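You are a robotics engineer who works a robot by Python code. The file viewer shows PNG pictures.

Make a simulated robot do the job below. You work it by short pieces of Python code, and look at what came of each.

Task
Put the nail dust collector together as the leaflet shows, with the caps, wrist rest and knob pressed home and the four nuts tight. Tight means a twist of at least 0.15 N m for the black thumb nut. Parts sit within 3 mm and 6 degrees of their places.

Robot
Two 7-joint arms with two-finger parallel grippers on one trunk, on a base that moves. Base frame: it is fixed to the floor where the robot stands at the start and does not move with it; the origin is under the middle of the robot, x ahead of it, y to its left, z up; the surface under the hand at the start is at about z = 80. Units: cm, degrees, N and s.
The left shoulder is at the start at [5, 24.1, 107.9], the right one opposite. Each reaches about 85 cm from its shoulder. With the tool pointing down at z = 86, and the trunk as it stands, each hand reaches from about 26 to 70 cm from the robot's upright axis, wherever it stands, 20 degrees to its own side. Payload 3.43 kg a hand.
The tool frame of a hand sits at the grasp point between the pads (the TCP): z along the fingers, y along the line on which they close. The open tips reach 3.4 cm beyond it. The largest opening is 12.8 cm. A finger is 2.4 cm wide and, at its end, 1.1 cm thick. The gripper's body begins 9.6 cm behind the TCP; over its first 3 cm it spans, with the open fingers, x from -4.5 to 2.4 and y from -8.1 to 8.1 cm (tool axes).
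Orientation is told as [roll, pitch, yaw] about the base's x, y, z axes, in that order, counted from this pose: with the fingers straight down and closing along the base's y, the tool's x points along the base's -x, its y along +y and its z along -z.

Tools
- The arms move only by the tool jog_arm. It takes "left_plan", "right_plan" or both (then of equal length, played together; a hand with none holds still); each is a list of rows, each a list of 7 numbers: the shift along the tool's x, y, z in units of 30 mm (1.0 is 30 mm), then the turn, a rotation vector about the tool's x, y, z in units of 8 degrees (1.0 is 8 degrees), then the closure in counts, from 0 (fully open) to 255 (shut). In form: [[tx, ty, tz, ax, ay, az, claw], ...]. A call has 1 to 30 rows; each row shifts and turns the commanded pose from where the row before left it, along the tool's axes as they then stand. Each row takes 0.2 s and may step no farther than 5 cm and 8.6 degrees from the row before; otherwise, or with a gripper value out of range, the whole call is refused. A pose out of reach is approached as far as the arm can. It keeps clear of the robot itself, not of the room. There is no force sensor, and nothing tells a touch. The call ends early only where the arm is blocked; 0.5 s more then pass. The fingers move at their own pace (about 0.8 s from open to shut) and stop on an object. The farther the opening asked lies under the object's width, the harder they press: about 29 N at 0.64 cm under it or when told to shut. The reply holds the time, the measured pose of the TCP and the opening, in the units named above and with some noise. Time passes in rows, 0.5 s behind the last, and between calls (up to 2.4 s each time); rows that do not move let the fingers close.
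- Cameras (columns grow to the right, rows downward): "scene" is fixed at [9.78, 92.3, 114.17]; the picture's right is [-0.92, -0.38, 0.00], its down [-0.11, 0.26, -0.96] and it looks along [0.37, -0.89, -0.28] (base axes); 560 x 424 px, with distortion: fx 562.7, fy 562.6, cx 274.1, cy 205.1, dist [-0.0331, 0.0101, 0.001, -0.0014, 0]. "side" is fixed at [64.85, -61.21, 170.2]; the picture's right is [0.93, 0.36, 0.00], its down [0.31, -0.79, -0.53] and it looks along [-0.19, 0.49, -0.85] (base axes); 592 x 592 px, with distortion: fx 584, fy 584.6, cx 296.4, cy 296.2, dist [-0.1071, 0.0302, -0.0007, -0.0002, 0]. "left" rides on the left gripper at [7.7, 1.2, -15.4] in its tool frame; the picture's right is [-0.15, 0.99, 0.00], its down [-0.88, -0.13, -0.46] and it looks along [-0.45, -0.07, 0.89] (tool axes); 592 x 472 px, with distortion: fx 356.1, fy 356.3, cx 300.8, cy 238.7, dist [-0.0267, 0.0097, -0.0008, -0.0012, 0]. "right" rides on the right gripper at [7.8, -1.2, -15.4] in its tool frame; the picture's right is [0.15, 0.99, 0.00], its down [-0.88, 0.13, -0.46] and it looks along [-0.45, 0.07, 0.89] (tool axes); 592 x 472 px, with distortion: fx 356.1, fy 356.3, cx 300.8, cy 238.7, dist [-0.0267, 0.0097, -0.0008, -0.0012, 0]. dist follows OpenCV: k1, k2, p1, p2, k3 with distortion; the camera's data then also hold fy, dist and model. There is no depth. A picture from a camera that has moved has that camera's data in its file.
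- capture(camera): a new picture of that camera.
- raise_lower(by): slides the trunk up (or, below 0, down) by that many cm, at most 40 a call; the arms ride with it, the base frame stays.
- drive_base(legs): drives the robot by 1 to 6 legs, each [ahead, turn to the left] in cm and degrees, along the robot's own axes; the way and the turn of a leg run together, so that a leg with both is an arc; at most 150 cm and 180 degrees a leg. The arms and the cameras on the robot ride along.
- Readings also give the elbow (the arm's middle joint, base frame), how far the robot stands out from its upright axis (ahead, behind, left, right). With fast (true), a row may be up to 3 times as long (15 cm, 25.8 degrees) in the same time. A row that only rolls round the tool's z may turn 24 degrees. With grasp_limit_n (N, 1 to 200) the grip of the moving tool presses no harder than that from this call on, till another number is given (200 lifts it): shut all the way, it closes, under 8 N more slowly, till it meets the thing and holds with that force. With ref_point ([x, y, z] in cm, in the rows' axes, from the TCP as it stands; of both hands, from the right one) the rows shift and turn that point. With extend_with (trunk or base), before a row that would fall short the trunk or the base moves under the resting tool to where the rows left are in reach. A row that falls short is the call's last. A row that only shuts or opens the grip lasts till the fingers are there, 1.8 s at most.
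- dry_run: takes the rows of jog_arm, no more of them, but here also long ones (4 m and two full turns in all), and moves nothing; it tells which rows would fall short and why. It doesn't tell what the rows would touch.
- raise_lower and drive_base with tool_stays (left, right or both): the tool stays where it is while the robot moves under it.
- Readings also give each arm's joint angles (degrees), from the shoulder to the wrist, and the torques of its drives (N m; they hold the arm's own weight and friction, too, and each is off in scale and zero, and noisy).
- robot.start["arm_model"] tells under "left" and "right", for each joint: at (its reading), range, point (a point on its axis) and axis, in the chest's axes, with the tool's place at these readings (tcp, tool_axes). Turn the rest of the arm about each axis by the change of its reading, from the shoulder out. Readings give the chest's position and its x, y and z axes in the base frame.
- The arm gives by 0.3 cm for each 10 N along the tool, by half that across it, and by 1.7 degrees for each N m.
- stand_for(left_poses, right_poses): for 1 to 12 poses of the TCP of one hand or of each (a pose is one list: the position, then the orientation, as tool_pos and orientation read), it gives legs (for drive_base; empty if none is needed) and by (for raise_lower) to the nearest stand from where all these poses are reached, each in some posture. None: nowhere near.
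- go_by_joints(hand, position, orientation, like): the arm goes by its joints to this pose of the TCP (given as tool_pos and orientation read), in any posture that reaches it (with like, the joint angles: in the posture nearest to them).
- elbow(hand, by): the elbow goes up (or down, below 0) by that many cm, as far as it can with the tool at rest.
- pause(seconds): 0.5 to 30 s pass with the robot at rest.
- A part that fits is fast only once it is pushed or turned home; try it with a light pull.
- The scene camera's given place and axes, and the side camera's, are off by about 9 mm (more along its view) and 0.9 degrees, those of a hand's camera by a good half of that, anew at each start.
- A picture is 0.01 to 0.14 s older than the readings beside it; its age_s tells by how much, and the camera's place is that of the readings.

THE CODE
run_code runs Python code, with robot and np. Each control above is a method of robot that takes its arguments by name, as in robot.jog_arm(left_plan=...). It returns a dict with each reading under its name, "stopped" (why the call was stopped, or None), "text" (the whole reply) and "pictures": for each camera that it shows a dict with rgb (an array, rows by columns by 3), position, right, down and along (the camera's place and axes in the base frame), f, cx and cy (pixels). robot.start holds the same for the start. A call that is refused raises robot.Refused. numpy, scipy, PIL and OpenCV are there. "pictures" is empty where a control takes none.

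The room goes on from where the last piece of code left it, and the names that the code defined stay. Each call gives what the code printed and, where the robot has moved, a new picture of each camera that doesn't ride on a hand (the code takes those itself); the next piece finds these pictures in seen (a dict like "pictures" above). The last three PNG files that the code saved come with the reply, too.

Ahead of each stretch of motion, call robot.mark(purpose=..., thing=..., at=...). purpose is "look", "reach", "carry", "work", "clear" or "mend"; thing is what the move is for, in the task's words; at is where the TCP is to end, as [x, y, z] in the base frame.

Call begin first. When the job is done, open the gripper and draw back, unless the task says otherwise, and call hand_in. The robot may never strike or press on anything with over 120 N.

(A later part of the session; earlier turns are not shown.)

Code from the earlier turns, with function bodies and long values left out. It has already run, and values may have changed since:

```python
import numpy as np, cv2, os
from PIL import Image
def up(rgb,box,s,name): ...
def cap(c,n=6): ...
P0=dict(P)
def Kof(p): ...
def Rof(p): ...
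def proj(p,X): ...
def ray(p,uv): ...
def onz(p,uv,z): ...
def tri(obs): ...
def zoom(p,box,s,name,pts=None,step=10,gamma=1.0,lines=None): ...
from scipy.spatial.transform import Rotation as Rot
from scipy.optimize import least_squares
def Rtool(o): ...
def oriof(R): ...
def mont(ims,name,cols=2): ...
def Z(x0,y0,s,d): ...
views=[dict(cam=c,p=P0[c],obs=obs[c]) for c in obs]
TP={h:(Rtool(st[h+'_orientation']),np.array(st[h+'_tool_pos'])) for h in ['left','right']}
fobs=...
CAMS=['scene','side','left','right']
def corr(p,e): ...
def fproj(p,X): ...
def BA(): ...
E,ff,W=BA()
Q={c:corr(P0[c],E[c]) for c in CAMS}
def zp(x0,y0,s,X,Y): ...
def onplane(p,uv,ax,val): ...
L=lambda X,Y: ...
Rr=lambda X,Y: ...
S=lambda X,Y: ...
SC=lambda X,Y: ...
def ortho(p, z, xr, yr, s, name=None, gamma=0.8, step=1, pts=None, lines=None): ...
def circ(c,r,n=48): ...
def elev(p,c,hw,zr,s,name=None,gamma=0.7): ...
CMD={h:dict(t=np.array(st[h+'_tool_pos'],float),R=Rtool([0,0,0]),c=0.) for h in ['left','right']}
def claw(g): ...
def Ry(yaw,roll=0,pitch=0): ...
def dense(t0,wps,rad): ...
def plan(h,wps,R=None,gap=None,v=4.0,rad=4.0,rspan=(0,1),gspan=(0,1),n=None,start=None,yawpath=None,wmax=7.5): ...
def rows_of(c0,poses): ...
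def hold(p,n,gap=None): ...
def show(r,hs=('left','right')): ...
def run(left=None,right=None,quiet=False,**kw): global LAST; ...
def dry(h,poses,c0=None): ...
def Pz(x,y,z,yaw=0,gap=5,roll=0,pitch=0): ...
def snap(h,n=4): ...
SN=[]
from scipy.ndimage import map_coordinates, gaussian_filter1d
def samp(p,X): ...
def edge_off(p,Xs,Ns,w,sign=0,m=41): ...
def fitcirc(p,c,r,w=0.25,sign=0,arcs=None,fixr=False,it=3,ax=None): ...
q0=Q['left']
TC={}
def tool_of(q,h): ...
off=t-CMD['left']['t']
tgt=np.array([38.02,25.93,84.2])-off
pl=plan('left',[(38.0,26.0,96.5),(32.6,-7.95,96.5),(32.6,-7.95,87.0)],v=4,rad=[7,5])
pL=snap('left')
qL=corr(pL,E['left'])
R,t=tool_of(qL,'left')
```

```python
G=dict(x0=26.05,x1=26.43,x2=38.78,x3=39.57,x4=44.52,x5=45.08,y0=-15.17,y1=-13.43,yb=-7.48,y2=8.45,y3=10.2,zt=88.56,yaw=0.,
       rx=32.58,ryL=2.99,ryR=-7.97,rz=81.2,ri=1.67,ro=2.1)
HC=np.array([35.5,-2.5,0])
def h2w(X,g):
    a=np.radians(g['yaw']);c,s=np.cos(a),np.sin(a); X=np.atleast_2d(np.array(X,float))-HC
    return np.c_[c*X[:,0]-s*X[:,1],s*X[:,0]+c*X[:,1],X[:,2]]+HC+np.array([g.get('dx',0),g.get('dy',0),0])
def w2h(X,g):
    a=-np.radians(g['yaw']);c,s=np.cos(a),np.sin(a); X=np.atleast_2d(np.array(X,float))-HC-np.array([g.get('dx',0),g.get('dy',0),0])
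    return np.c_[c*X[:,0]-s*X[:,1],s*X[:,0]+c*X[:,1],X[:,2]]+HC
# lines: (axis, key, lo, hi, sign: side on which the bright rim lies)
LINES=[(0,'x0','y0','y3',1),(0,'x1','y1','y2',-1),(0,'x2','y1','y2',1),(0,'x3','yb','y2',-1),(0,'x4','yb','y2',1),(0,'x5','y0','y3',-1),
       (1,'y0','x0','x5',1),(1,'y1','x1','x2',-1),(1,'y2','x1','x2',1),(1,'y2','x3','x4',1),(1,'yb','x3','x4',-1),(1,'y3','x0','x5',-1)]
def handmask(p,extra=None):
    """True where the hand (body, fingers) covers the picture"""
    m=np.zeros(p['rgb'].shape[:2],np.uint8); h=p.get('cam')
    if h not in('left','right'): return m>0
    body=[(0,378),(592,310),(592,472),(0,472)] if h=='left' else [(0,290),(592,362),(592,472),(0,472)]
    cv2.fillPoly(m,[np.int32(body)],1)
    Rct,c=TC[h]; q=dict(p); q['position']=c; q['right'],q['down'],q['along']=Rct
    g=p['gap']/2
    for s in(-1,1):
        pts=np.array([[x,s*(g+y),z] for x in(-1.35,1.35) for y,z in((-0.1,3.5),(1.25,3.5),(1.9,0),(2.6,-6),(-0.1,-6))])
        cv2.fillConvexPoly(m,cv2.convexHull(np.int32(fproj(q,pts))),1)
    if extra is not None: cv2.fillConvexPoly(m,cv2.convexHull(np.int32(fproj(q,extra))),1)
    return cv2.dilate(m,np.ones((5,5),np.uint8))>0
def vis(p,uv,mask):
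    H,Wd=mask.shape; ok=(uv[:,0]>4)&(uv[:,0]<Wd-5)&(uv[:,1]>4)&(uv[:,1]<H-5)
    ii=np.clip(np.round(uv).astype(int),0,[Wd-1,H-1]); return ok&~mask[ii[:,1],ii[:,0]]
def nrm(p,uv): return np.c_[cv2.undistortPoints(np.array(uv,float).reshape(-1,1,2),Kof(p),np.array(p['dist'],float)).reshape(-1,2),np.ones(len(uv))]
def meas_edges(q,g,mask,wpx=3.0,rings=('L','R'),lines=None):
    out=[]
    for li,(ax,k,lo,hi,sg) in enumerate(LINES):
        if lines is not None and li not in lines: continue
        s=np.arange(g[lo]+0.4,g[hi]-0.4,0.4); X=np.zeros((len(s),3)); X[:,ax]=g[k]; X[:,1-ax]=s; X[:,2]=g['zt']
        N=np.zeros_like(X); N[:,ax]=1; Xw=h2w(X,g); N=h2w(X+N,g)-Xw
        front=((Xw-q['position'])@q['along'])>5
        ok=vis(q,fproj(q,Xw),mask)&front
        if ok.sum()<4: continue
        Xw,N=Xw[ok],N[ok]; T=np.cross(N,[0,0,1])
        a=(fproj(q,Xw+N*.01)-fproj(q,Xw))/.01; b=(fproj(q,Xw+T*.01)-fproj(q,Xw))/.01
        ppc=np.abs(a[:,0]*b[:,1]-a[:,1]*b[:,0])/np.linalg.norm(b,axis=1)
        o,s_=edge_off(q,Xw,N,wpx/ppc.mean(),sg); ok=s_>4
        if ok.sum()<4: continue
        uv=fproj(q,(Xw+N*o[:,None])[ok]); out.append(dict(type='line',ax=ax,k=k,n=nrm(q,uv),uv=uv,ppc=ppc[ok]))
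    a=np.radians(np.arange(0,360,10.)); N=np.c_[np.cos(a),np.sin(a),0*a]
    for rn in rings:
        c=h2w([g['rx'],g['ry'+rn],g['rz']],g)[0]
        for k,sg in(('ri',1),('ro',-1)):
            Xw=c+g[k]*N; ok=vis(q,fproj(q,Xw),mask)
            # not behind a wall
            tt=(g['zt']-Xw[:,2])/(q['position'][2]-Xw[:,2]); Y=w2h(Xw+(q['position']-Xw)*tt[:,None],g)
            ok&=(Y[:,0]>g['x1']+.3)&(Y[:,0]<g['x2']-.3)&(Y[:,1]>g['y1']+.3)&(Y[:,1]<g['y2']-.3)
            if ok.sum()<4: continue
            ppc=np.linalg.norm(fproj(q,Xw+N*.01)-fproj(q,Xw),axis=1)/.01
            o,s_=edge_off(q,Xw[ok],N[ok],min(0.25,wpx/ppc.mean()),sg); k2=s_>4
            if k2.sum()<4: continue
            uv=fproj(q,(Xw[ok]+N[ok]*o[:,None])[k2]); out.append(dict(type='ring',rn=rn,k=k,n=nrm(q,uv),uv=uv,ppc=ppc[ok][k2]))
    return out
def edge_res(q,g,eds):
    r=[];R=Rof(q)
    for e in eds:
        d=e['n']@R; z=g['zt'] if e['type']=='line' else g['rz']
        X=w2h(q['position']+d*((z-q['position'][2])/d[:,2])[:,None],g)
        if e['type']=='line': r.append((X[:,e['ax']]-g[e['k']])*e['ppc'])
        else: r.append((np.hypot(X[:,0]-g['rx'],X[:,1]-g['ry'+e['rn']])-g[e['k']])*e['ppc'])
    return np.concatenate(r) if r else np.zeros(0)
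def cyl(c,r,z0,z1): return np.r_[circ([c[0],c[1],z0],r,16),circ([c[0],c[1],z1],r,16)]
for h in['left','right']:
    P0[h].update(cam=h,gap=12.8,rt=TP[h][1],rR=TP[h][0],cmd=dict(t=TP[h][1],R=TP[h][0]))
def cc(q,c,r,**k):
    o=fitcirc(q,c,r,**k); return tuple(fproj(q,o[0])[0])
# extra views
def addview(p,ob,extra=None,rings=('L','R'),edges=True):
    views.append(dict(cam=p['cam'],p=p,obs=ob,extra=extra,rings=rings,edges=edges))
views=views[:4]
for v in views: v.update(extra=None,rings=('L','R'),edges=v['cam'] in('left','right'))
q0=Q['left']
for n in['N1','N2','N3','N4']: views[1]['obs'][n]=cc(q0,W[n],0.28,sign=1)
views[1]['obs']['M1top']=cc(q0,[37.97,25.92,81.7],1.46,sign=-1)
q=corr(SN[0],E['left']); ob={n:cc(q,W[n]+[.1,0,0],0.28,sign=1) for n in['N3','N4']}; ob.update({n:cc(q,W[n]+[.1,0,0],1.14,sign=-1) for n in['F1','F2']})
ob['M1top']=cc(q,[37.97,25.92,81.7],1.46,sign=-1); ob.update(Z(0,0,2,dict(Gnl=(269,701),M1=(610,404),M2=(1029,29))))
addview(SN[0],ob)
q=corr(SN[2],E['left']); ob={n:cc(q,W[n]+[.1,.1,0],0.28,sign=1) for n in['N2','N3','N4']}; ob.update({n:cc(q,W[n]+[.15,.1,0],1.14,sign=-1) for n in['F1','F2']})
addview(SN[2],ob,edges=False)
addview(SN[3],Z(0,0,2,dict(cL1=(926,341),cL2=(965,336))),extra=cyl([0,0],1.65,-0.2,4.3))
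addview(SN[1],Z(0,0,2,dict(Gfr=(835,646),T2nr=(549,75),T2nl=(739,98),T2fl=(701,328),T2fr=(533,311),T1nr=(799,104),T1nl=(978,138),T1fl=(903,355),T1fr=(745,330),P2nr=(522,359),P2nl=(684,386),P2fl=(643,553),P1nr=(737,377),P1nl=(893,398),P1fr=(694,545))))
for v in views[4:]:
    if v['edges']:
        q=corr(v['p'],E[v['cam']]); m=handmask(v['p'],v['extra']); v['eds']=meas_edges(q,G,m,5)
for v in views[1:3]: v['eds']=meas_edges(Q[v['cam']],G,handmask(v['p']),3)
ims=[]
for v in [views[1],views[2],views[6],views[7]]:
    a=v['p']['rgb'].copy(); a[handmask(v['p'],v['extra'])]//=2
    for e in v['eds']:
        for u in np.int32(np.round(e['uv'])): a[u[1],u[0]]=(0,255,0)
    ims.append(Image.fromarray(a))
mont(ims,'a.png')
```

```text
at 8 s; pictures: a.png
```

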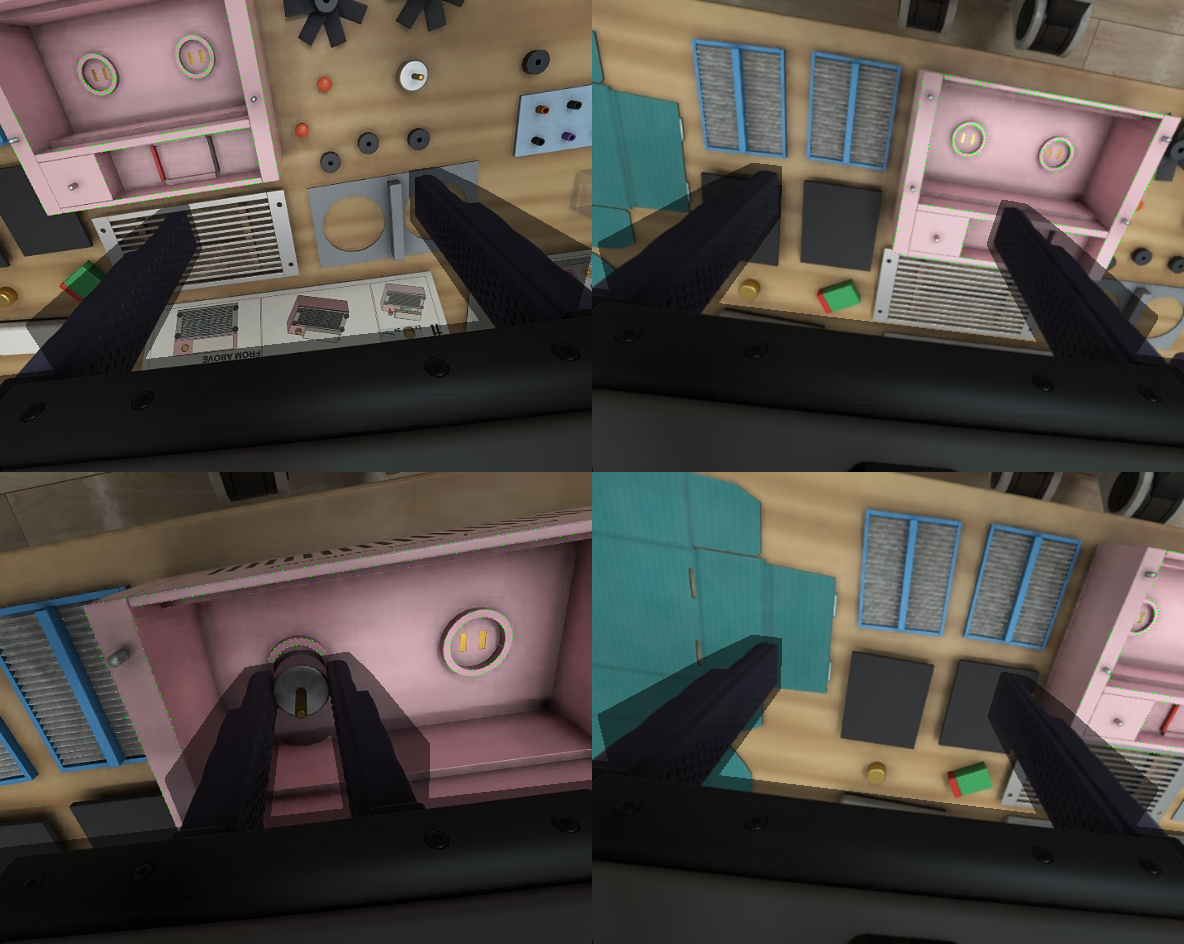

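```python
from scipy.sparse import lil_matrix
GK=['x0','x1','x2','x3','x4','x5','y0','y1','yb','y2','y3','zt','yaw','rx','ryL','ryR','rz','ri','ro']
TC0={h:(TC[h][0].copy(),TC[h][1].copy()) for h in TC}
def tcof(h,e): return Rot.from_rotvec(np.radians(e[3:])).as_matrix()@TC0[h][0],TC0[h][1]+e[:3]
def toolq(q,tc): R=Rof(q).T@tc[0]; return R,q['position']-R@tc[1]
def rvd(A,B): return np.degrees(Rot.from_matrix(A.T@B).as_rotvec())
def BA2(sp=0.06,sa=0.07):
    global E,W,TC,G,ff
    names=sorted({k for v in views for k in v['obs'] if sum(k in w['obs'] for w in views)>=2})
    X0=np.array([W[k] if k in W else tri([(corr(v['p'],E[v['cam']]),v['obs'][k]) for v in views if k in v['obs']])[0] for k in names])
    hv=[i for i,v in enumerate(views) if v['cam'] in('left','right')]
    n1=24+12+2;n2=n1+len(GK);n3=n2+6*len(hv)
    def unpack(x):
        return ({c:x[6*i:6*i+6] for i,c in enumerate(CAMS)},{'left':tcof('left',x[24:30]),'right':tcof('right',x[30:36])},x[36:38],
                dict(zip(GK,x[n1:n2])),dict(zip(hv,x[n2:n3].reshape(-1,6))),x[n3:].reshape(-1,3))
    G0=dict(G)
    def res(x,show=False):
        E,T,f,g,D,X=unpack(x); r=[]
        qs=[corr(v['p'],E[v['cam']]+D.get(i,0)) for i,v in enumerate(views)]
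        for i,(v,q) in enumerate(zip(views,qs)):
            ks=[k for k in v['obs'] if k in names]; e=np.zeros((1,2)); ee=np.zeros(1)
            if ks:
                e=fproj(q,X[[names.index(k) for k in ks]])-np.array([v['obs'][k] for k in ks]); r.append(e.ravel()/0.35)
            if v.get('eds'):
                ee=edge_res(q,g,v['eds']); r.append(np.arcsinh(ee/0.3)*0.5)
            if i in D:
                r.append(D[i]/np.array([sp]*3+[sa]*3))
                R,t=toolq(q,T[v['cam']]); p=v['p']
                r.append(np.r_[(t-p['rt'])/0.07,rvd(R,p['rR'])/0.08])
                if show: print(i,v['cam'],'pts',np.sqrt((e**2).mean()).round(2),'edg',np.median(np.abs(ee)).round(2),'D',D[i],'t-read',t-p['rt'],rvd(p['rR'],R),'t-cmd',t-p['cmd']['t'],rvd(p['cmd']['R'],R))
            if show: print('   ',[(k,a.round(1)) for k,a in zip(ks,e) if np.abs(a).max()>0.9])
        for i,h,sx,sy,uv in fobs:
            j=1 if h=='left' else 2
            R,t=toolq(qs[j],T[h]); e=fproj(qs[i],t+R@np.array([sx*f[0],sy*6.4,f[1]]))[0]-uv
            r.append(e/(0.4 if i==j else 0.8))
        for c in CAMS:
            s=1 if c in('scene','side') else 0.55
            r.append(E[c]/(s*np.array([.5,.5,.8,.55,.55,.55])))
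        r.append([(f[0]-1.2)/0.1,(f[1]-3.4)/0.03]); r.append([(g[k]-G0[k])/0.5 for k in GK])
        for k,a,b in(('Hfl','x5','y3'),('Hfr','x5','y0'),('Hnl','x0','y3'),('Hnr','x0','y0')):
            r.append((X[names.index(k)]-h2w([g[a],g[b],g['zt']],g)[0])/0.04)
        return np.concatenate(r)
    x0=np.r_[np.concatenate([E[c] for c in CAMS]),np.zeros(12),ff,[G[k] for k in GK],np.zeros(6*len(hv)),X0.ravel()]
    s=least_squares(res,x0,loss='soft_l1',f_scale=1.5,max_nfev=25)
    res(s.x,True)
    E,TC,ff,G,D,X=unpack(s.x); W.update(dict(zip(names,X)))
    for i,v in enumerate(views): v['q']=corr(v['p'],E[v['cam']]+D.get(i,0))
    print({k:round(float(v),2) for k,v in G.items()}); print({k:v.round(2) for k,v in E.items()},ff,{h:TC[h][1] for h in TC})
import time;t0=time.time();BA2();print(time.time()-t0)
for v in views:
    if v['edges']: v['eds']=meas_edges(v['q'],G,handmask(v['p'],v['extra']),2.5)
BA2()
for k,v in W.items(): print(k,v.round(2),end='; ')
```

```text
[]
1 left pts 0.16 edg 0.12 D [-0.02  0.05  0.03  0.01  0.01 -0.02] t-read [-0.03  0.01  0.01] [ 0.   -0.07  0.04] t-cmd [-0.03  0.01  0.01] [ 0.   -0.07  0.04]
    []
2 right pts 0.21 edg 0.14 D [ 0.04  0.    0.01 -0.06 -0.02  0.01] t-read [ 0.   -0.06  0.01] [ 0.01 -0.01  0.01] t-cmd [ 0.   -0.06  0.01] [ 0.01 -0.01  0.01]
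    []
    [('Hnr', array([-1.3, -0.3]))]
4 left pts 0.11 edg 0.2 D [ 0.03 -0.   -0.03 -0.04 -0.02 -0.01] t-read [-0.01 -0.   -0.01] [-0.    0.   -0.02] t-cmd [-0.14 -0.12  0.03] [ 0.1  -0.1   0.08]
    []
5 left pts 1.5 edg 0.0 D [-0.06 -0.07  0.04 -0.02  0.   -0.  ] t-read [-0.05 -0.08  0.03] [0.01 0.03 0.02] t-cmd [-0.11 -0.1  -0.02] [0.11 0.03 0.12]
    [('N2', array([-4.6, -1.2]))]
6 left pts 0.07 edg 0.17 D [ 0.05  0.01 -0.04  0.06  0.01  0.01] t-read [ 0.06  0.03 -0.02] [-0.03  0.03  0.03] t-cmd [-0.02  0.09  0.04] [0.07 0.03 0.13]
    []
7 right pts 0.18 edg 0.1 D [-0.03  0.01 -0.01  0.06  0.    0.01] t-read [ 0.03  0.08 -0.01] [-0.02  0.    0.01] t-cmd [-0.05  0.03  0.03] [-0.12  0.    0.01]
    []
{'x0': 26.04, 'x1': 26.39, 'x2': 38.81, 'x3': 39.55, 'x4': 44.58, 'x5': 45.15, 'y0': -15.23, 'y1': -13.5, 'yb': -7.49, 'y2': 8.51, 'y3': 10.28, 'zt': 88.44, 'yaw': -0.01, 'rx': 32.59, 'ryL': 3.01, 'ryR': -7.97, 'rz': 81.26, 'ri': 1.65, 'ro': 2.06}
{'scene': array([ 0.14,  0.2 , -0.99, -0.19, -1.05, -0.64]), 'side': array([ 0.1 , -0.27,  0.96, -0.86,  0.03, -0.2 ]), 'left': array([ 0.06, -0.05,  0.11,  0.07, -0.01, -0.53]), 'right': array([ 0.09,  0.15, -0.01, -0.08, -0.32,  0.37])} [1.15 3.4 ] {'left': array([  7.77,   1.18, -15.15]), 'right': array([  7.66,  -1.08, -15.39])}
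41.68797254562378
    []
1 left pts 0.16 edg 0.11 D [-0.02  0.05  0.04  0.01  0.   -0.02] t-read [-0.03  0.01  0.01] [-0.   -0.07  0.04] t-cmd [-0.03  0.01  0.01] [-0.   -0.07  0.04]
    []
2 right pts 0.21 edg 0.14 D [ 0.04  0.    0.01 -0.06 -0.01  0.01] t-read [ 0.   -0.06  0.01] [ 0.01 -0.01  0.01] t-cmd [ 0.   -0.06  0.01] [ 0.01 -0.01  0.01]
    []
    [('Hnr', array([-1.3, -0.4]))]
4 left pts 0.11 edg 0.21 D [ 0.03 -0.   -0.03 -0.04 -0.02 -0.01] t-read [-0.01 -0.   -0.01] [ 0.    0.   -0.02] t-cmd [-0.14 -0.12  0.03] [ 0.1  -0.1   0.08]
    []
5 left pts 1.5 edg 0.0 D [-0.06 -0.07  0.04 -0.02  0.   -0.  ] t-read [-0.05 -0.08  0.03] [0.01 0.03 0.02] t-cmd [-0.11 -0.1  -0.02] [0.11 0.03 0.12]
    [('N2', array([-4.6, -1.2]))]
6 left pts 0.07 edg 0.18 D [ 0.05  0.02 -0.04  0.06  0.02  0.01] t-read [ 0.07  0.03 -0.02] [-0.03  0.03  0.03] t-cmd [-0.01  0.09  0.04] [0.07 0.03 0.13]
    []
7 right pts 0.18 edg 0.09 D [-0.03  0.01 -0.01  0.06  0.    0.  ] t-read [ 0.02  0.07 -0.01] [-0.03  0.    0.01] t-cmd [-0.06  0.02  0.03] [-0.13  0.    0.01]
    []
{'x0': 26.04, 'x1': 26.4, 'x2': 38.82, 'x3': 39.55, 'x4': 44.59, 'x5': 45.15, 'y0': -15.23, 'y1': -13.5, 'yb': -7.49, 'y2': 8.51, 'y3': 10.28, 'zt': 88.44, 'yaw': -0.01, 'rx': 32.6, 'ryL': 3.01, 'ryR': -7.97, 'rz': 81.26, 'ri': 1.65, 'ro': 2.06}
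{'scene': array([ 0.15,  0.2 , -0.98, -0.2 , -1.05, -0.65]), 'side': array([ 0.1 , -0.27,  0.95, -0.85,  0.03, -0.2 ]), 'left': array([ 0.06, -0.05,  0.12,  0.08, -0.  , -0.52]), 'right': array([ 0.08,  0.15, -0.01, -0.07, -0.32,  0.37])} [1.15 3.4 ] {'left': array([  7.77,   1.18, -15.14]), 'right': array([  7.66,  -1.08, -15.38])}
C1 [41.96 13.12 80.9 ]; C2 [37.42 16.37 80.76]; F1 [29.61 17.49 81.78]; F2 [29.61 27.95 81.75]; GCfl [61.36  9.69 81.24]; GCnl [48.73  9.73 81.12]; GCnr [ 48.68 -15.74  81.25]; Gfl [59.51  8.86 81.28]; Gfr [ 59.52 -14.91  81.21]; Gnl [50.54  8.88 81.29]; Gnr [ 50.51 -14.88  81.24]; Hfl [45.14 10.23 88.42]; Hfr [ 45.11 -15.21  88.44]; Hnl [26.03 10.28 88.44]; Hnr [ 26.07 -15.23  88.42]; KN [ 59.   -34.55  81.14]; KP [ 42.35 -10.66  89.36]; M1 [37.99 26.02 84.12]; N1 [46.27 15.97 81.08]; N2 [44.74 20.81 81.07]; N3 [45.1  26.71 81.1 ]; N4 [38.66 39.65 81.05]; P1fl [ 52.43 -17.28  81.34]; P1fr [ 52.41 -27.01  81.55]; P1nl [ 40.6  -17.28  81.23]; P1nr [ 40.61 -26.99  81.48]; P2fl [ 53.7  -30.21  81.28]; P2nl [ 41.78 -29.91  81.13]; P2nr [ 41.47 -39.57  81.57]; RL [32.54  3.02 81.05]; RR [32.54 -8.   81.04]; SHfr [61.51 12.89 80.11]; SHnl [49.14 34.46 79.88]; SHnr [49.47 12.71 79.94]; Sfl [37.07  9.42 89.39]; Sfr [ 37.04 -14.38  89.3 ]; Snl [28.08  9.44 89.4 ]; Snr [ 28.09 -14.41  89.37]; T1fl [ 38.07 -17.22  80.48]; T1fr [ 38.   -27.02  80.66]; T1nl [ 26.12 -17.18  80.18]; T1nr [ 26.14 -27.05  80.43]; T2fl [ 38.42 -29.52  80.19]; T2fr [ 38.81 -39.35  80.59]; T2nl [ 26.37 -30.09  79.98]; T2nr [ 26.88 -39.86  80.54]; cL1 [32.58  2.39 80.58]; cL2 [32.59  3.59 80.6 ]; cR1 [32.58 -8.57 80.61]; cR2 [32.58 -7.38 80.62]; M1top [38.   26.02 81.5 ]; M2 [29.78 37.82 84.1 ];
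at 8 s; pictures: none, as the robot has not moved
```

```python
del views[5]['obs']['N2']
q=views[6]['q']; R,t=tool_of(q,'left'); print(t)
zm=t[2]-2.67
m=fitcirc(q,[t[0],t[1],zm],1.47,sign=-1,arcs=[(-50,50),(130,230)]); print('motor top',m)
print('motor tip',onplane(q,zp(240,150,8,489,735),2,zm+2.65))
for z in(81.05,81.25):
    print(z,'ringR in',fitcirc(q,[32.58,-7.97,z],1.66,sign=1,arcs=[(110,250)],w=0.15),'\n  out',fitcirc(q,[32.58,-7.97,z],2.08,sign=-1,arcs=[(125,235)],w=0.12))
    print(z,'ringL in',fitcirc(q,[32.58,3,z],1.66,sign=1,w=0.15),'\n  out',fitcirc(q,[32.58,3,z],2.08,sign=-1,w=0.12))
mont([ortho(q,81.05,(29.6,35.6),(-11,-5),100,lines=[circ([32.58,-7.97],1.67),circ([32.58,-7.97],2.08)]),ortho(q,81.05,(29.6,35.6),(0,6),100,lines=[circ([32.58,3],1.67),circ([32.58,3],2.08)]),ortho(q,zm,(29.6,35.6),(-11,-5),100,lines=[circ(m[0],1.58)]),ortho(q,zm-1.65,(29.6,35.6),(-11,-5),100,lines=[circ(m[0],1.58)])],'a.png')
```

```text
[32.59 -7.86 87.04]
motor top (array([32.62, -7.86, 84.37]), np.float64(1.4795412739717166), 0.009309431383709682, 0.8)
motor tip [32.63 -7.87 87.02]
81.05 ringR in (array([32.66, -7.98, 81.05]), np.float64(1.6571949890373574), 0.00824943073225321, 1.0) 
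  out (array([32.62, -7.98, 81.05]), np.float64(2.049110000629491), 0.0048969485578455926, 1.0)
81.05 ringL in (array([32.68,  3.1 , 81.05]), np.float64(1.6660072955614047), 0.0063775704925464775, 1.0) 
  out (array([32.67,  3.1 , 81.05]), np.float64(2.0936314282502466), 0.00845514883878093, 1.0)
81.25 ringR in (array([32.59, -7.97, 81.25]), np.float64(1.6415939891742326), 0.008145724352404186, 1.0) 
  out (array([32.55, -7.96, 81.25]), np.float64(2.029795743322935), 0.004832901067904814, 1.0)
81.25 ringL in (array([32.6 ,  3.01, 81.25]), np.float64(1.6502414577112143), 0.006337360248402122, 1.0) 
  out (array([32.6 ,  3.01, 81.25]), np.float64(2.0738272368058426), 0.008353924737853362, 1.0)
at 8 s; pictures: a.png
```

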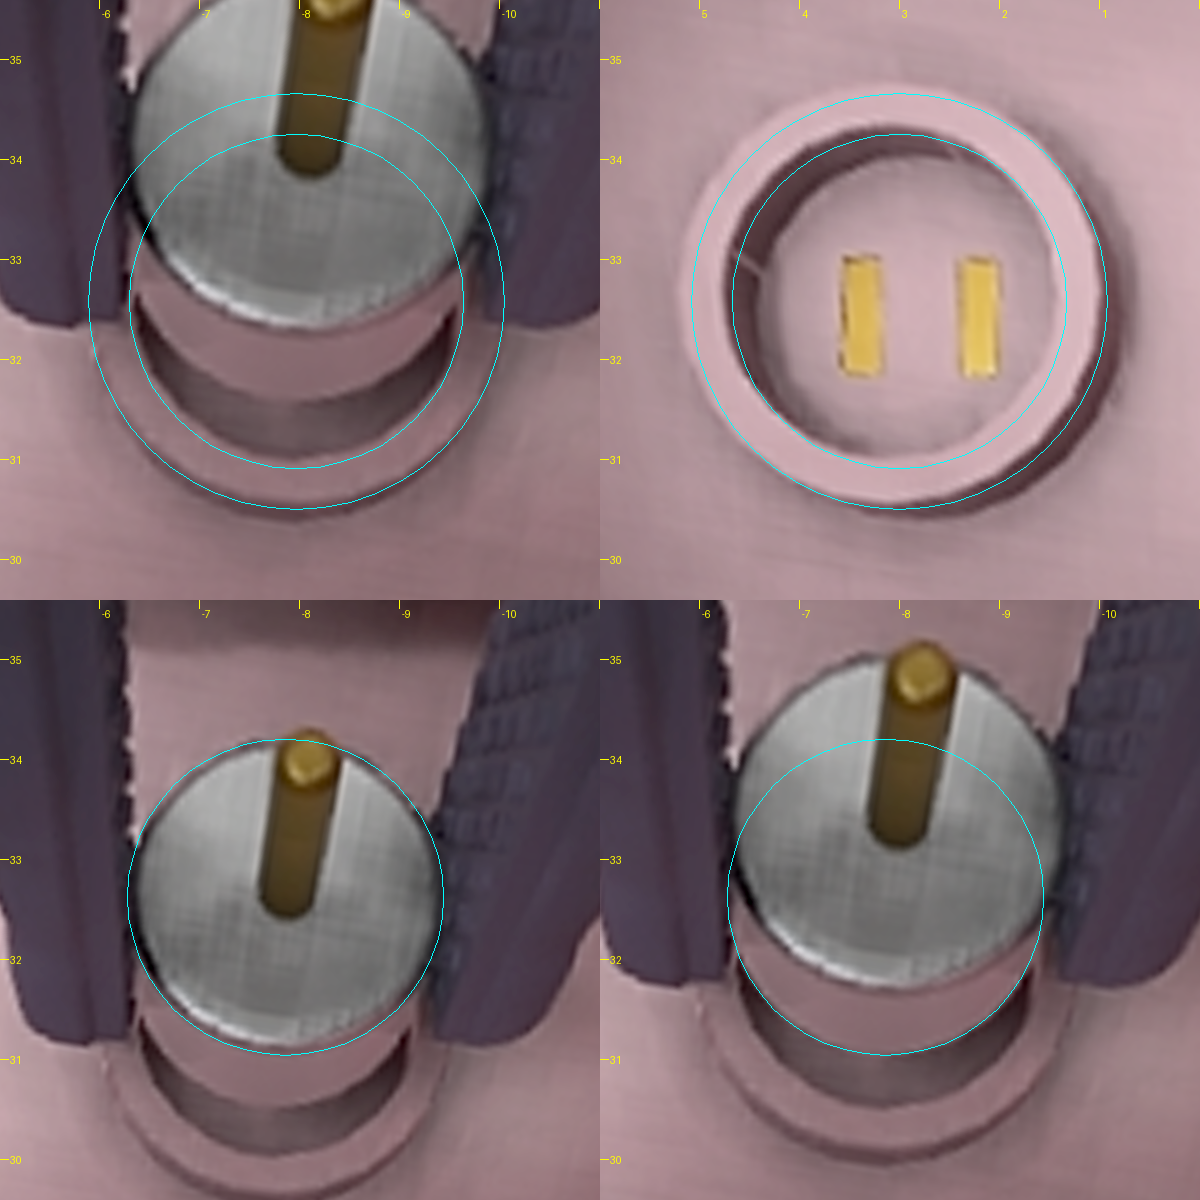

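```python
c=CMD['left']['t']+[-0.025,-0.11,0]
pl=plan('left',[c+[0,0,-0.7],c+[0,0,-2.15]],v=0.6,rad=0.3)
r=run(pl)
def locate(p,extra=None,rings=('L','R'),pts=None,lines=None,g=None,verbose=True):
    """camera pose from the housing's edges, held near the readings"""
    h=p['cam']; g=g or G; D=np.zeros(6); mask=handmask(p,extra)
    for w in(4,2.5):
        eds=meas_edges(corr(p,E[h]+D),g,mask,w,rings,lines)
        def res(D):
            q=corr(p,E[h]+D); R,t=tool_of(q,h)
            r=[np.arcsinh(edge_res(q,g,eds)/0.3)*0.6,D/np.array([.05]*3+[.06]*3),(t-p['rt'])/0.06,rvd(R,p['rR'])/0.07]
            if pts: r+=[(fproj(q,X)[0]-uv)/0.3 for X,uv in pts]
            return np.concatenate(r)
        D=least_squares(res,D,loss='soft_l1',f_scale=1.5).x
    q=corr(p,E[h]+D); R,t=tool_of(q,h); e=edge_res(q,g,eds)
    q['tR'],q['tt'],q['eds']=R,t,eds
    if verbose: print('locate n',len(e),'med',np.median(np.abs(e)).round(2) if len(e) else None,'D',D,'tool',t,oriof(R),'t-cmd',t-p['cmd']['t'])
    return q
pL=snap('left'); q=locate(pL,extra=cyl([0,0],1.65,-0.2,4.3),rings=('L',))
zm=q['tt'][2]-2.67
print(fitcirc(q,[q['tt'][0],q['tt'][1],zm],1.47,sign=-1,arcs=[(-50,50),(130,230)]))
print(fitcirc(q,[32.58,-7.97,81.25],2.06,sign=-1,arcs=[(135,225)],w=0.12,fixr=True))
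zoom(pL,(240,150,360,270),8,'b.png',gamma=0.9)
```

```text
left pos [32.62 -8.09 84.95] err [ 0.04 -0.03  0.1 ] ori [0.0, 0.3, -0.1] gap 3.07 q [101.4, -1.6, -99.1, 99.5, -79.9, 79.0, -80.9] tq [12.6, 0.94, 7.82, -1.5, -0.25, -0.62, 0.06]
clock 9.2 stopped None chest [-0.11, 0.01, 108.1] base [-0.22, -0.07, 0.3]
snap 4 left cam in read frame [  7.86   1.09 -15.29] in cmd frame [  7.74   1.07 -15.43]
locate n 189 med 0.16 D [ 0.04 -0.1  -0.02 -0.08  0.06 -0.  ] tool [32.51 -8.06 84.97] [ 0.05  0.14 -0.09] t-cmd [-0.07  0.    0.12]
(array([32.54, -8.04, 82.3 ]), np.float64(1.480407910791256), 0.008738271335753396, 0.86)
(array([32.58, -7.96, 81.25]), np.float64(2.06), 0.004670259652196416, 1.0)
at 9 s; pictures: scene, side, b.png
```

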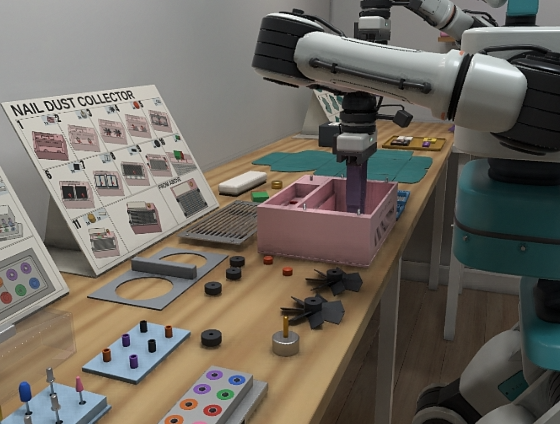

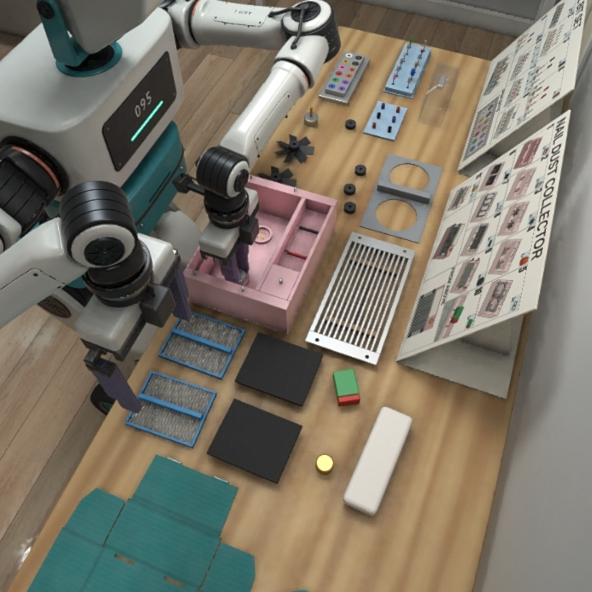

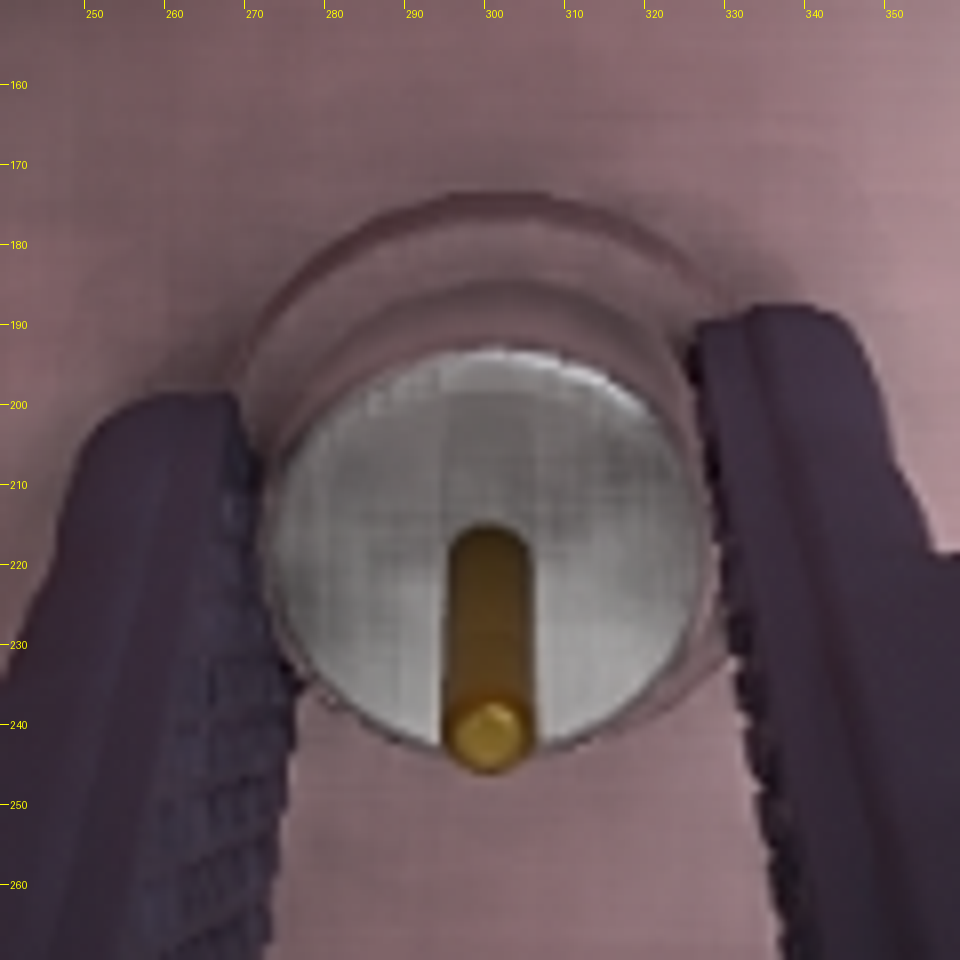

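```python
robot.mark(purpose='clear',thing='first motor',at=[32.6,-8.0,92])
run(hold(CMD['left'],1,gap=4.8),quiet=True)
robot.mark(purpose='reach',thing='second motor',at=[29.78,37.82,84.15])
c=CMD['left']['t']
pl=plan('left',[(c[0],c[1],96),(29.85,37.85,96),(29.85,37.85,88.6)],v=4.3,rad=[4,6])
r=run(pl)
def fuse(p,pts=None):
    h=p['cam']
    def res(D):
        q=corr(p,E[h]+D); R,t=tool_of(q,h)
        r=[D/np.array([.05]*3+[.06]*3),(t-p['rt'])/0.06,rvd(R,p['rR'])/0.07]
        if pts: r+=[(fproj(q,X)[0]-uv)/0.4 for X,uv in pts]
        return np.concatenate(r)
    D=least_squares(res,np.zeros(6)).x
    q=corr(p,E[h]+D); q['tR'],q['tt']=tool_of(q,h)
    print('fuse tool',q['tt'],oriof(q['tR']),'t-cmd',q['tt']-p['cmd']['t'])
    return q
pL=snap('left'); q=fuse(pL)
m=fitcirc(q,[29.78,37.82,81.53],1.47,sign=-1); print(m,m[0]-q['tt'])
zoom(pL,(0,0,592,472),2,'a.png',step=50,pts=fproj(q,np.array(list(W.values()))))
```

```text
left pos [29.91 37.78 88.58] err [ 0.06 -0.07 -0.02] ori [0.0, 0.3, -0.1] gap 4.83 q [99.4, 92.0, -89.4, 131.3, -83.6, 97.8, -140.4] tq [5.37, -1.6, 6.67, -0.38, -0.01, -0.01, 0.02]
clock 14.2 stopped None chest [-0.08, 0.02, 107.7] base [-0.22, -0.08, 0.3]
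snap 5 left cam in read frame [  7.67   1.15 -15.35] in cmd frame [  7.53   1.09 -15.37]
fuse tool [30.   37.81 88.64] [ 0.04  0.16 -0.07] t-cmd [ 0.15 -0.04  0.04]
(array([29.83, 37.92, 81.53]), np.float64(1.4670492525191037), 0.007881026827400363, 1.0) [-0.18  0.11 -7.11]
at 14 s; pictures: scene, side, a.png
```

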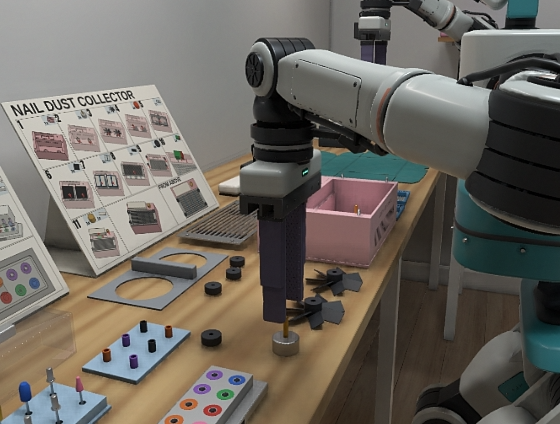

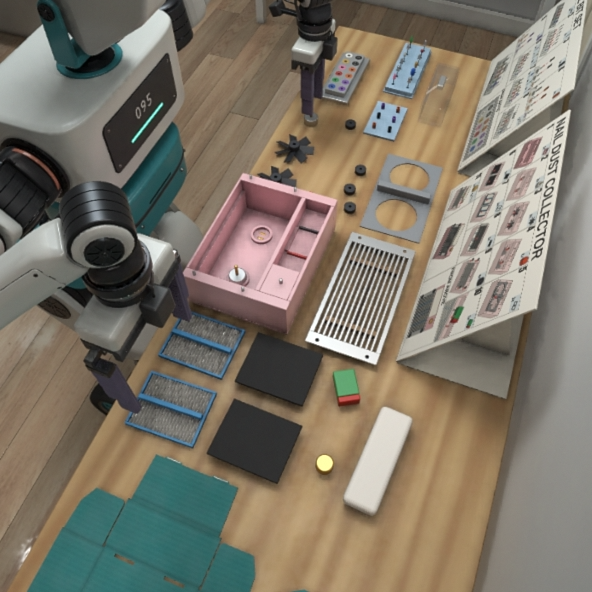

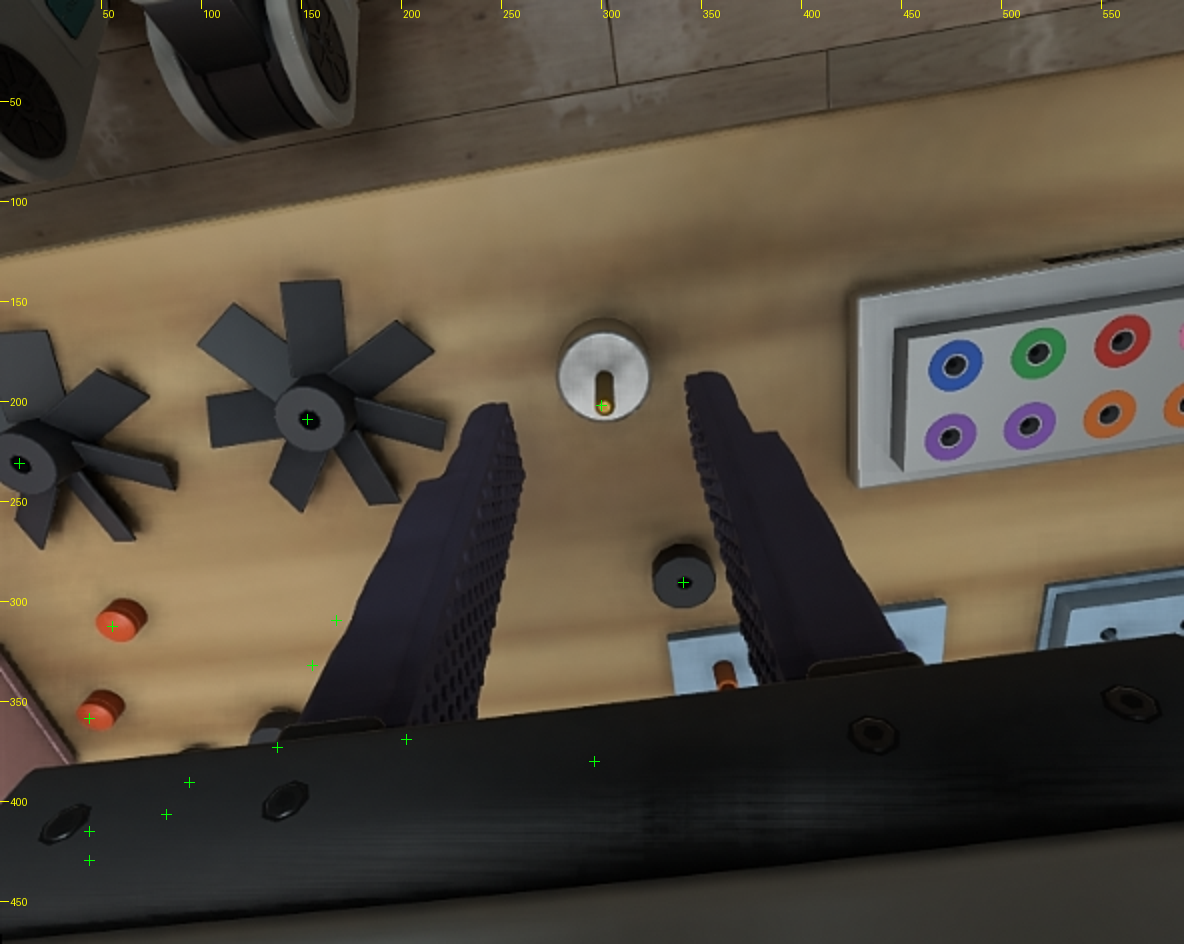

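```python
def rebase(h,q,k=1.0):
    c=CMD[h]; c['t']=c['t']+k*(q['tt']-c['t']); c['R']=c['R']@Rot.from_rotvec(k*Rot.from_matrix(c['R'].T@q['tR']).as_rotvec()).as_matrix()
rebase('left',q)
RD=Ry(0)
tgt=np.array([m[0][0],m[0][1],84.2])
pl=plan('left',[tgt+[0,0,2.5],tgt],R=RD,v=2.5,rad=1.5); pl+=hold(pl[-1],1,gap=0)
r=run(pl)
pG=snap('left'); qG=fuse(pG)
robot.mark(purpose='carry',thing='second motor',at=[32.6,3.0,84.9])
pl=plan('left',[(tgt[0],tgt[1],96.5),(32.6,3.01,96.5),(32.6,3.01,86.6)],v=4.3,rad=[7,5])
r=run(pl)
pL=snap('left'); q=locate(pL,extra=cyl([0,0],1.65,-0.2,4.3),rings=('L',))
zm=q['tt'][2]-(qG['tt'][2]-81.53)
m=fitcirc(q,[q['tt'][0],q['tt'][1],zm],1.47,sign=-1,arcs=[(-50,50),(130,230)]);print('motor',m)
rg=fitcirc(q,[32.6,3.01,81.25],1.65,sign=1,arcs=[(125,235)],w=0.15,fixr=True);print('ring',rg)
print('motor R',fitcirc(q,[32.58,-7.97,82.3],1.47,sign=-1))
zoom(pL,(0,0,592,472),2,'a.png',step=50)
zoom(pL,(240,150,360,270),8,'b.png',gamma=0.9)
```

```text
left pos [29.65 37.89 84.24] err [-0.18 -0.03  0.04] ori [-0.3, -0.4, -0.1] gap 3.1 q [93.7, 94.0, -93.4, 132.7, -90.1, 89.9, -141.4] tq [5.59, -1.21, 6.54, -0.03, 0.06, 0.13, 0.03]
clock 16.0 stopped None chest [-0.08, 0.02, 107.7] base [-0.22, -0.08, 0.3]
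snap 6 left cam in read frame [  7.74   1.18 -15.21] in cmd frame [  8.02   1.24 -15.19]
fuse tool [29.69 37.93 84.21] [-0.24 -0.46 -0.11] t-cmd [-0.13  0.02  0.01]
left pos [32.47  3.07 86.38] err [-0.13  0.06 -0.22] ori [0.1, -0.3, 0.0] gap 3.1 q [101.7, 19.9, -97.0, 118.7, -82.0, 82.2, -82.4] tq [12.78, 1.02, 7.29, -0.15, 0.05, 0.02, 0.01]
clock 19.8 stopped None chest [-0.04, 0.01, 108.05] base [-0.22, -0.08, 0.3]
snap 7 left cam in read frame [  7.73   1.08 -15.42] in cmd frame [  7.94   1.11 -15.16]
locate n 137 med 0.17 D [ 0.04 -0.09 -0.04  0.01 -0.07 -0.03] tool [32.44  3.08 86.52] [ 0.06 -0.29  0.02] t-cmd [-0.16  0.07 -0.08]
motor (array([32.54,  3.09, 83.84]), np.float64(1.477210776773579), 0.00788285131504014, 0.86)
ring (array([32.61,  3.  , 81.25]), np.float64(1.65), 0.00839151665247086, 1.0)
motor R (array([32.56, -8.04, 82.3 ]), np.float64(1.4648137874443505), 0.014091880094620632, 0.9444444444444444)
at 20 s; pictures: scene, side, a.png, b.png
```

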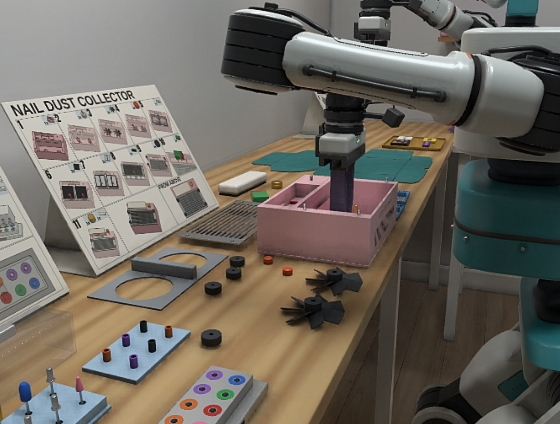

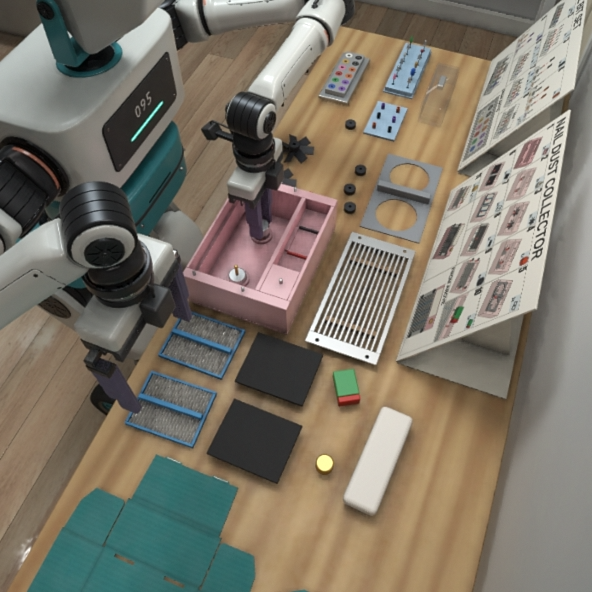

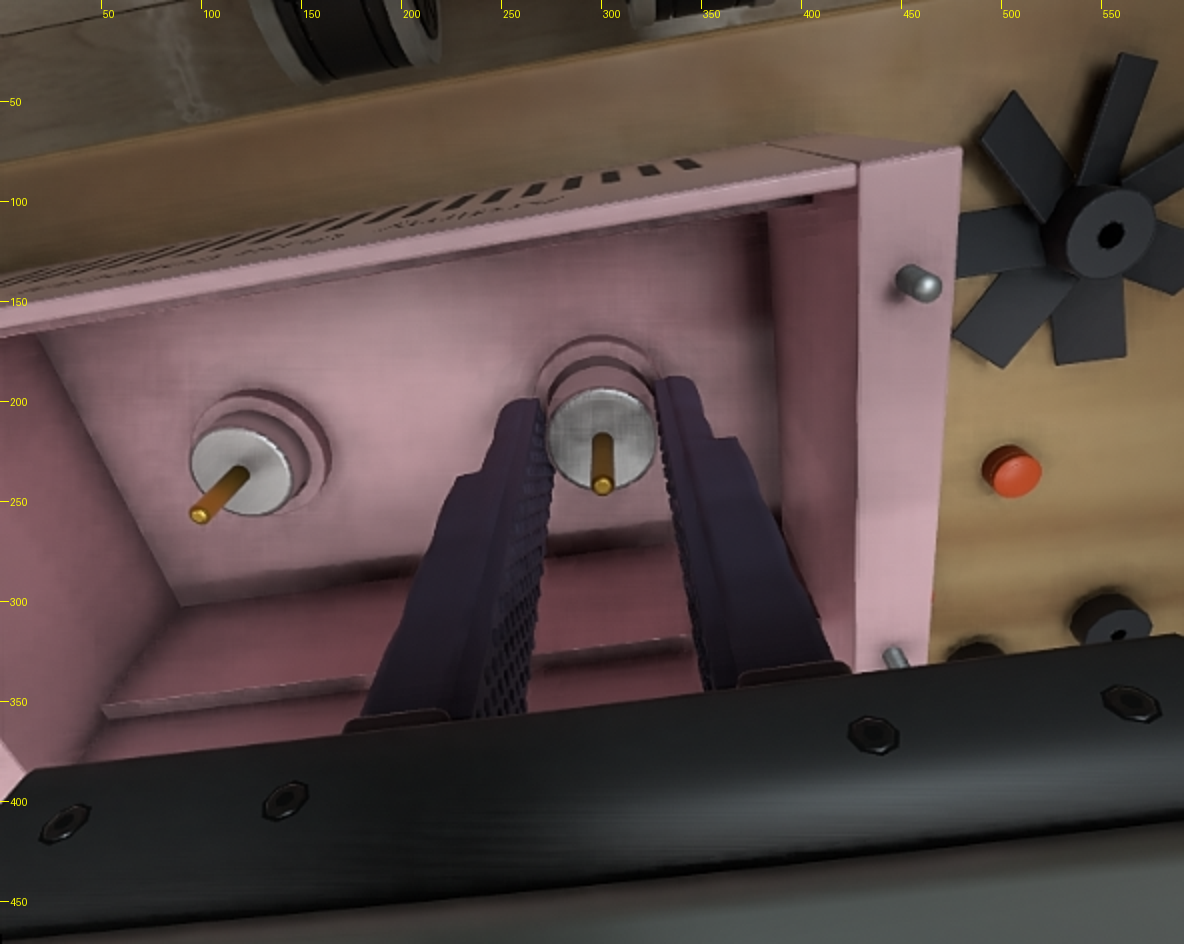

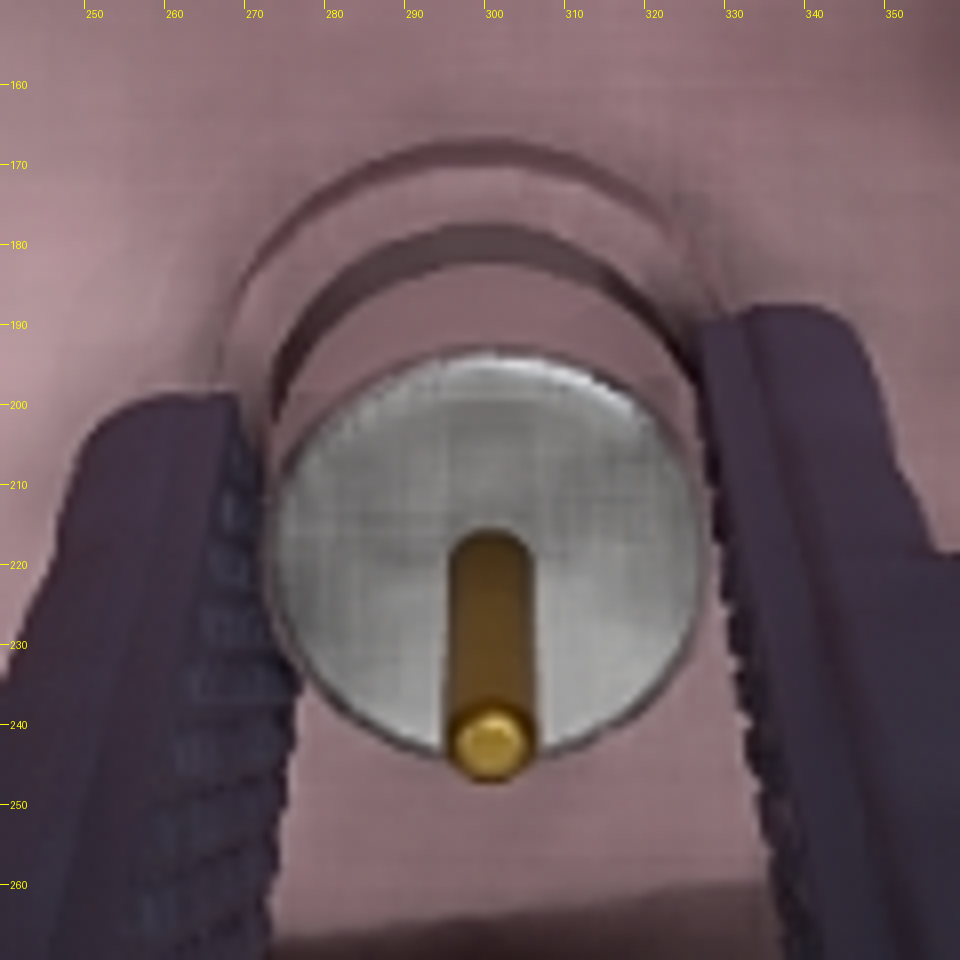

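```python
q5=fuse(SN[5]); I0=SN[5]['cmd']; M=CMD['left']
Rr_=I0['R']@q5['tR'].T
CMD['left']=dict(t=I0['t']+Rr_@(M['t']-q5['tt']),R=Rr_@M['R'],c=M['c']); print(CMD['left']['t'],oriof(CMD['left']['R']))
c=CMD['left']['t']+[0.07,-0.09,0]
pl=plan('left',[c+[0,0,-0.5],c+[0,0,-1.6]],v=0.5,rad=0.3)
r=run(pl)
pL=snap('left'); q=locate(pL,extra=cyl([0,0],1.65,-0.2,4.3),rings=())
zm=q['tt'][2]-2.68
print(fitcirc(q,[q['tt'][0],q['tt'][1],zm],1.47,sign=-1,arcs=[(-50,50),(130,230)]))
print(fitcirc(q,[32.6,3,81.25],2.06,sign=-1,arcs=[(135,225)],w=0.12,fixr=True))
print('motor R',fitcirc(q,[32.58,-7.97,82.3],1.47,sign=-1))
zoom(pL,(240,150,360,270),8,'b.png',gamma=0.9)
```

```text
fuse tool [30.   37.81 88.64] [ 0.04  0.16 -0.07] t-cmd [ 0.15 -0.04  0.04]
[32.5   3.05 86.6 ] [-0.04 -0.16  0.07]
left pos [32.44  2.86 85.07] err [-0.13 -0.1   0.07] ori [0.1, -0.3, 0.0] gap 3.1 q [100.2, 19.5, -98.4, 118.5, -84.1, 81.1, -82.2] tq [13.07, -0.13, 7.18, -0.52, 0.1, -0.01, 0.11]
clock 21.1 stopped None chest [-0.04, 0.01, 108.05] base [-0.22, -0.08, 0.3]
snap 8 left cam in read frame [  7.63   1.19 -15.37] in cmd frame [  7.79   1.05 -15.43]
locate n 124 med 0.13 D [ 0.   -0.11  0.   -0.04 -0.06  0.01] tool [32.51  2.92 85.12] [ 0.01 -0.31  0.01] t-cmd [-0.06 -0.04  0.13]
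(array([32.62,  2.94, 82.44]), np.float64(1.4769688300951263), 0.0088490174671093, 0.88)
(array([32.6 ,  2.97, 81.25]), np.float64(2.06), 0.005659945815180239, 1.0)
motor R (array([32.59, -8.14, 82.3 ]), np.float64(1.4752567605990083), 0.011730343302551821, 0.9305555555555556)
at 21 s; pictures: scene, side, b.png
```

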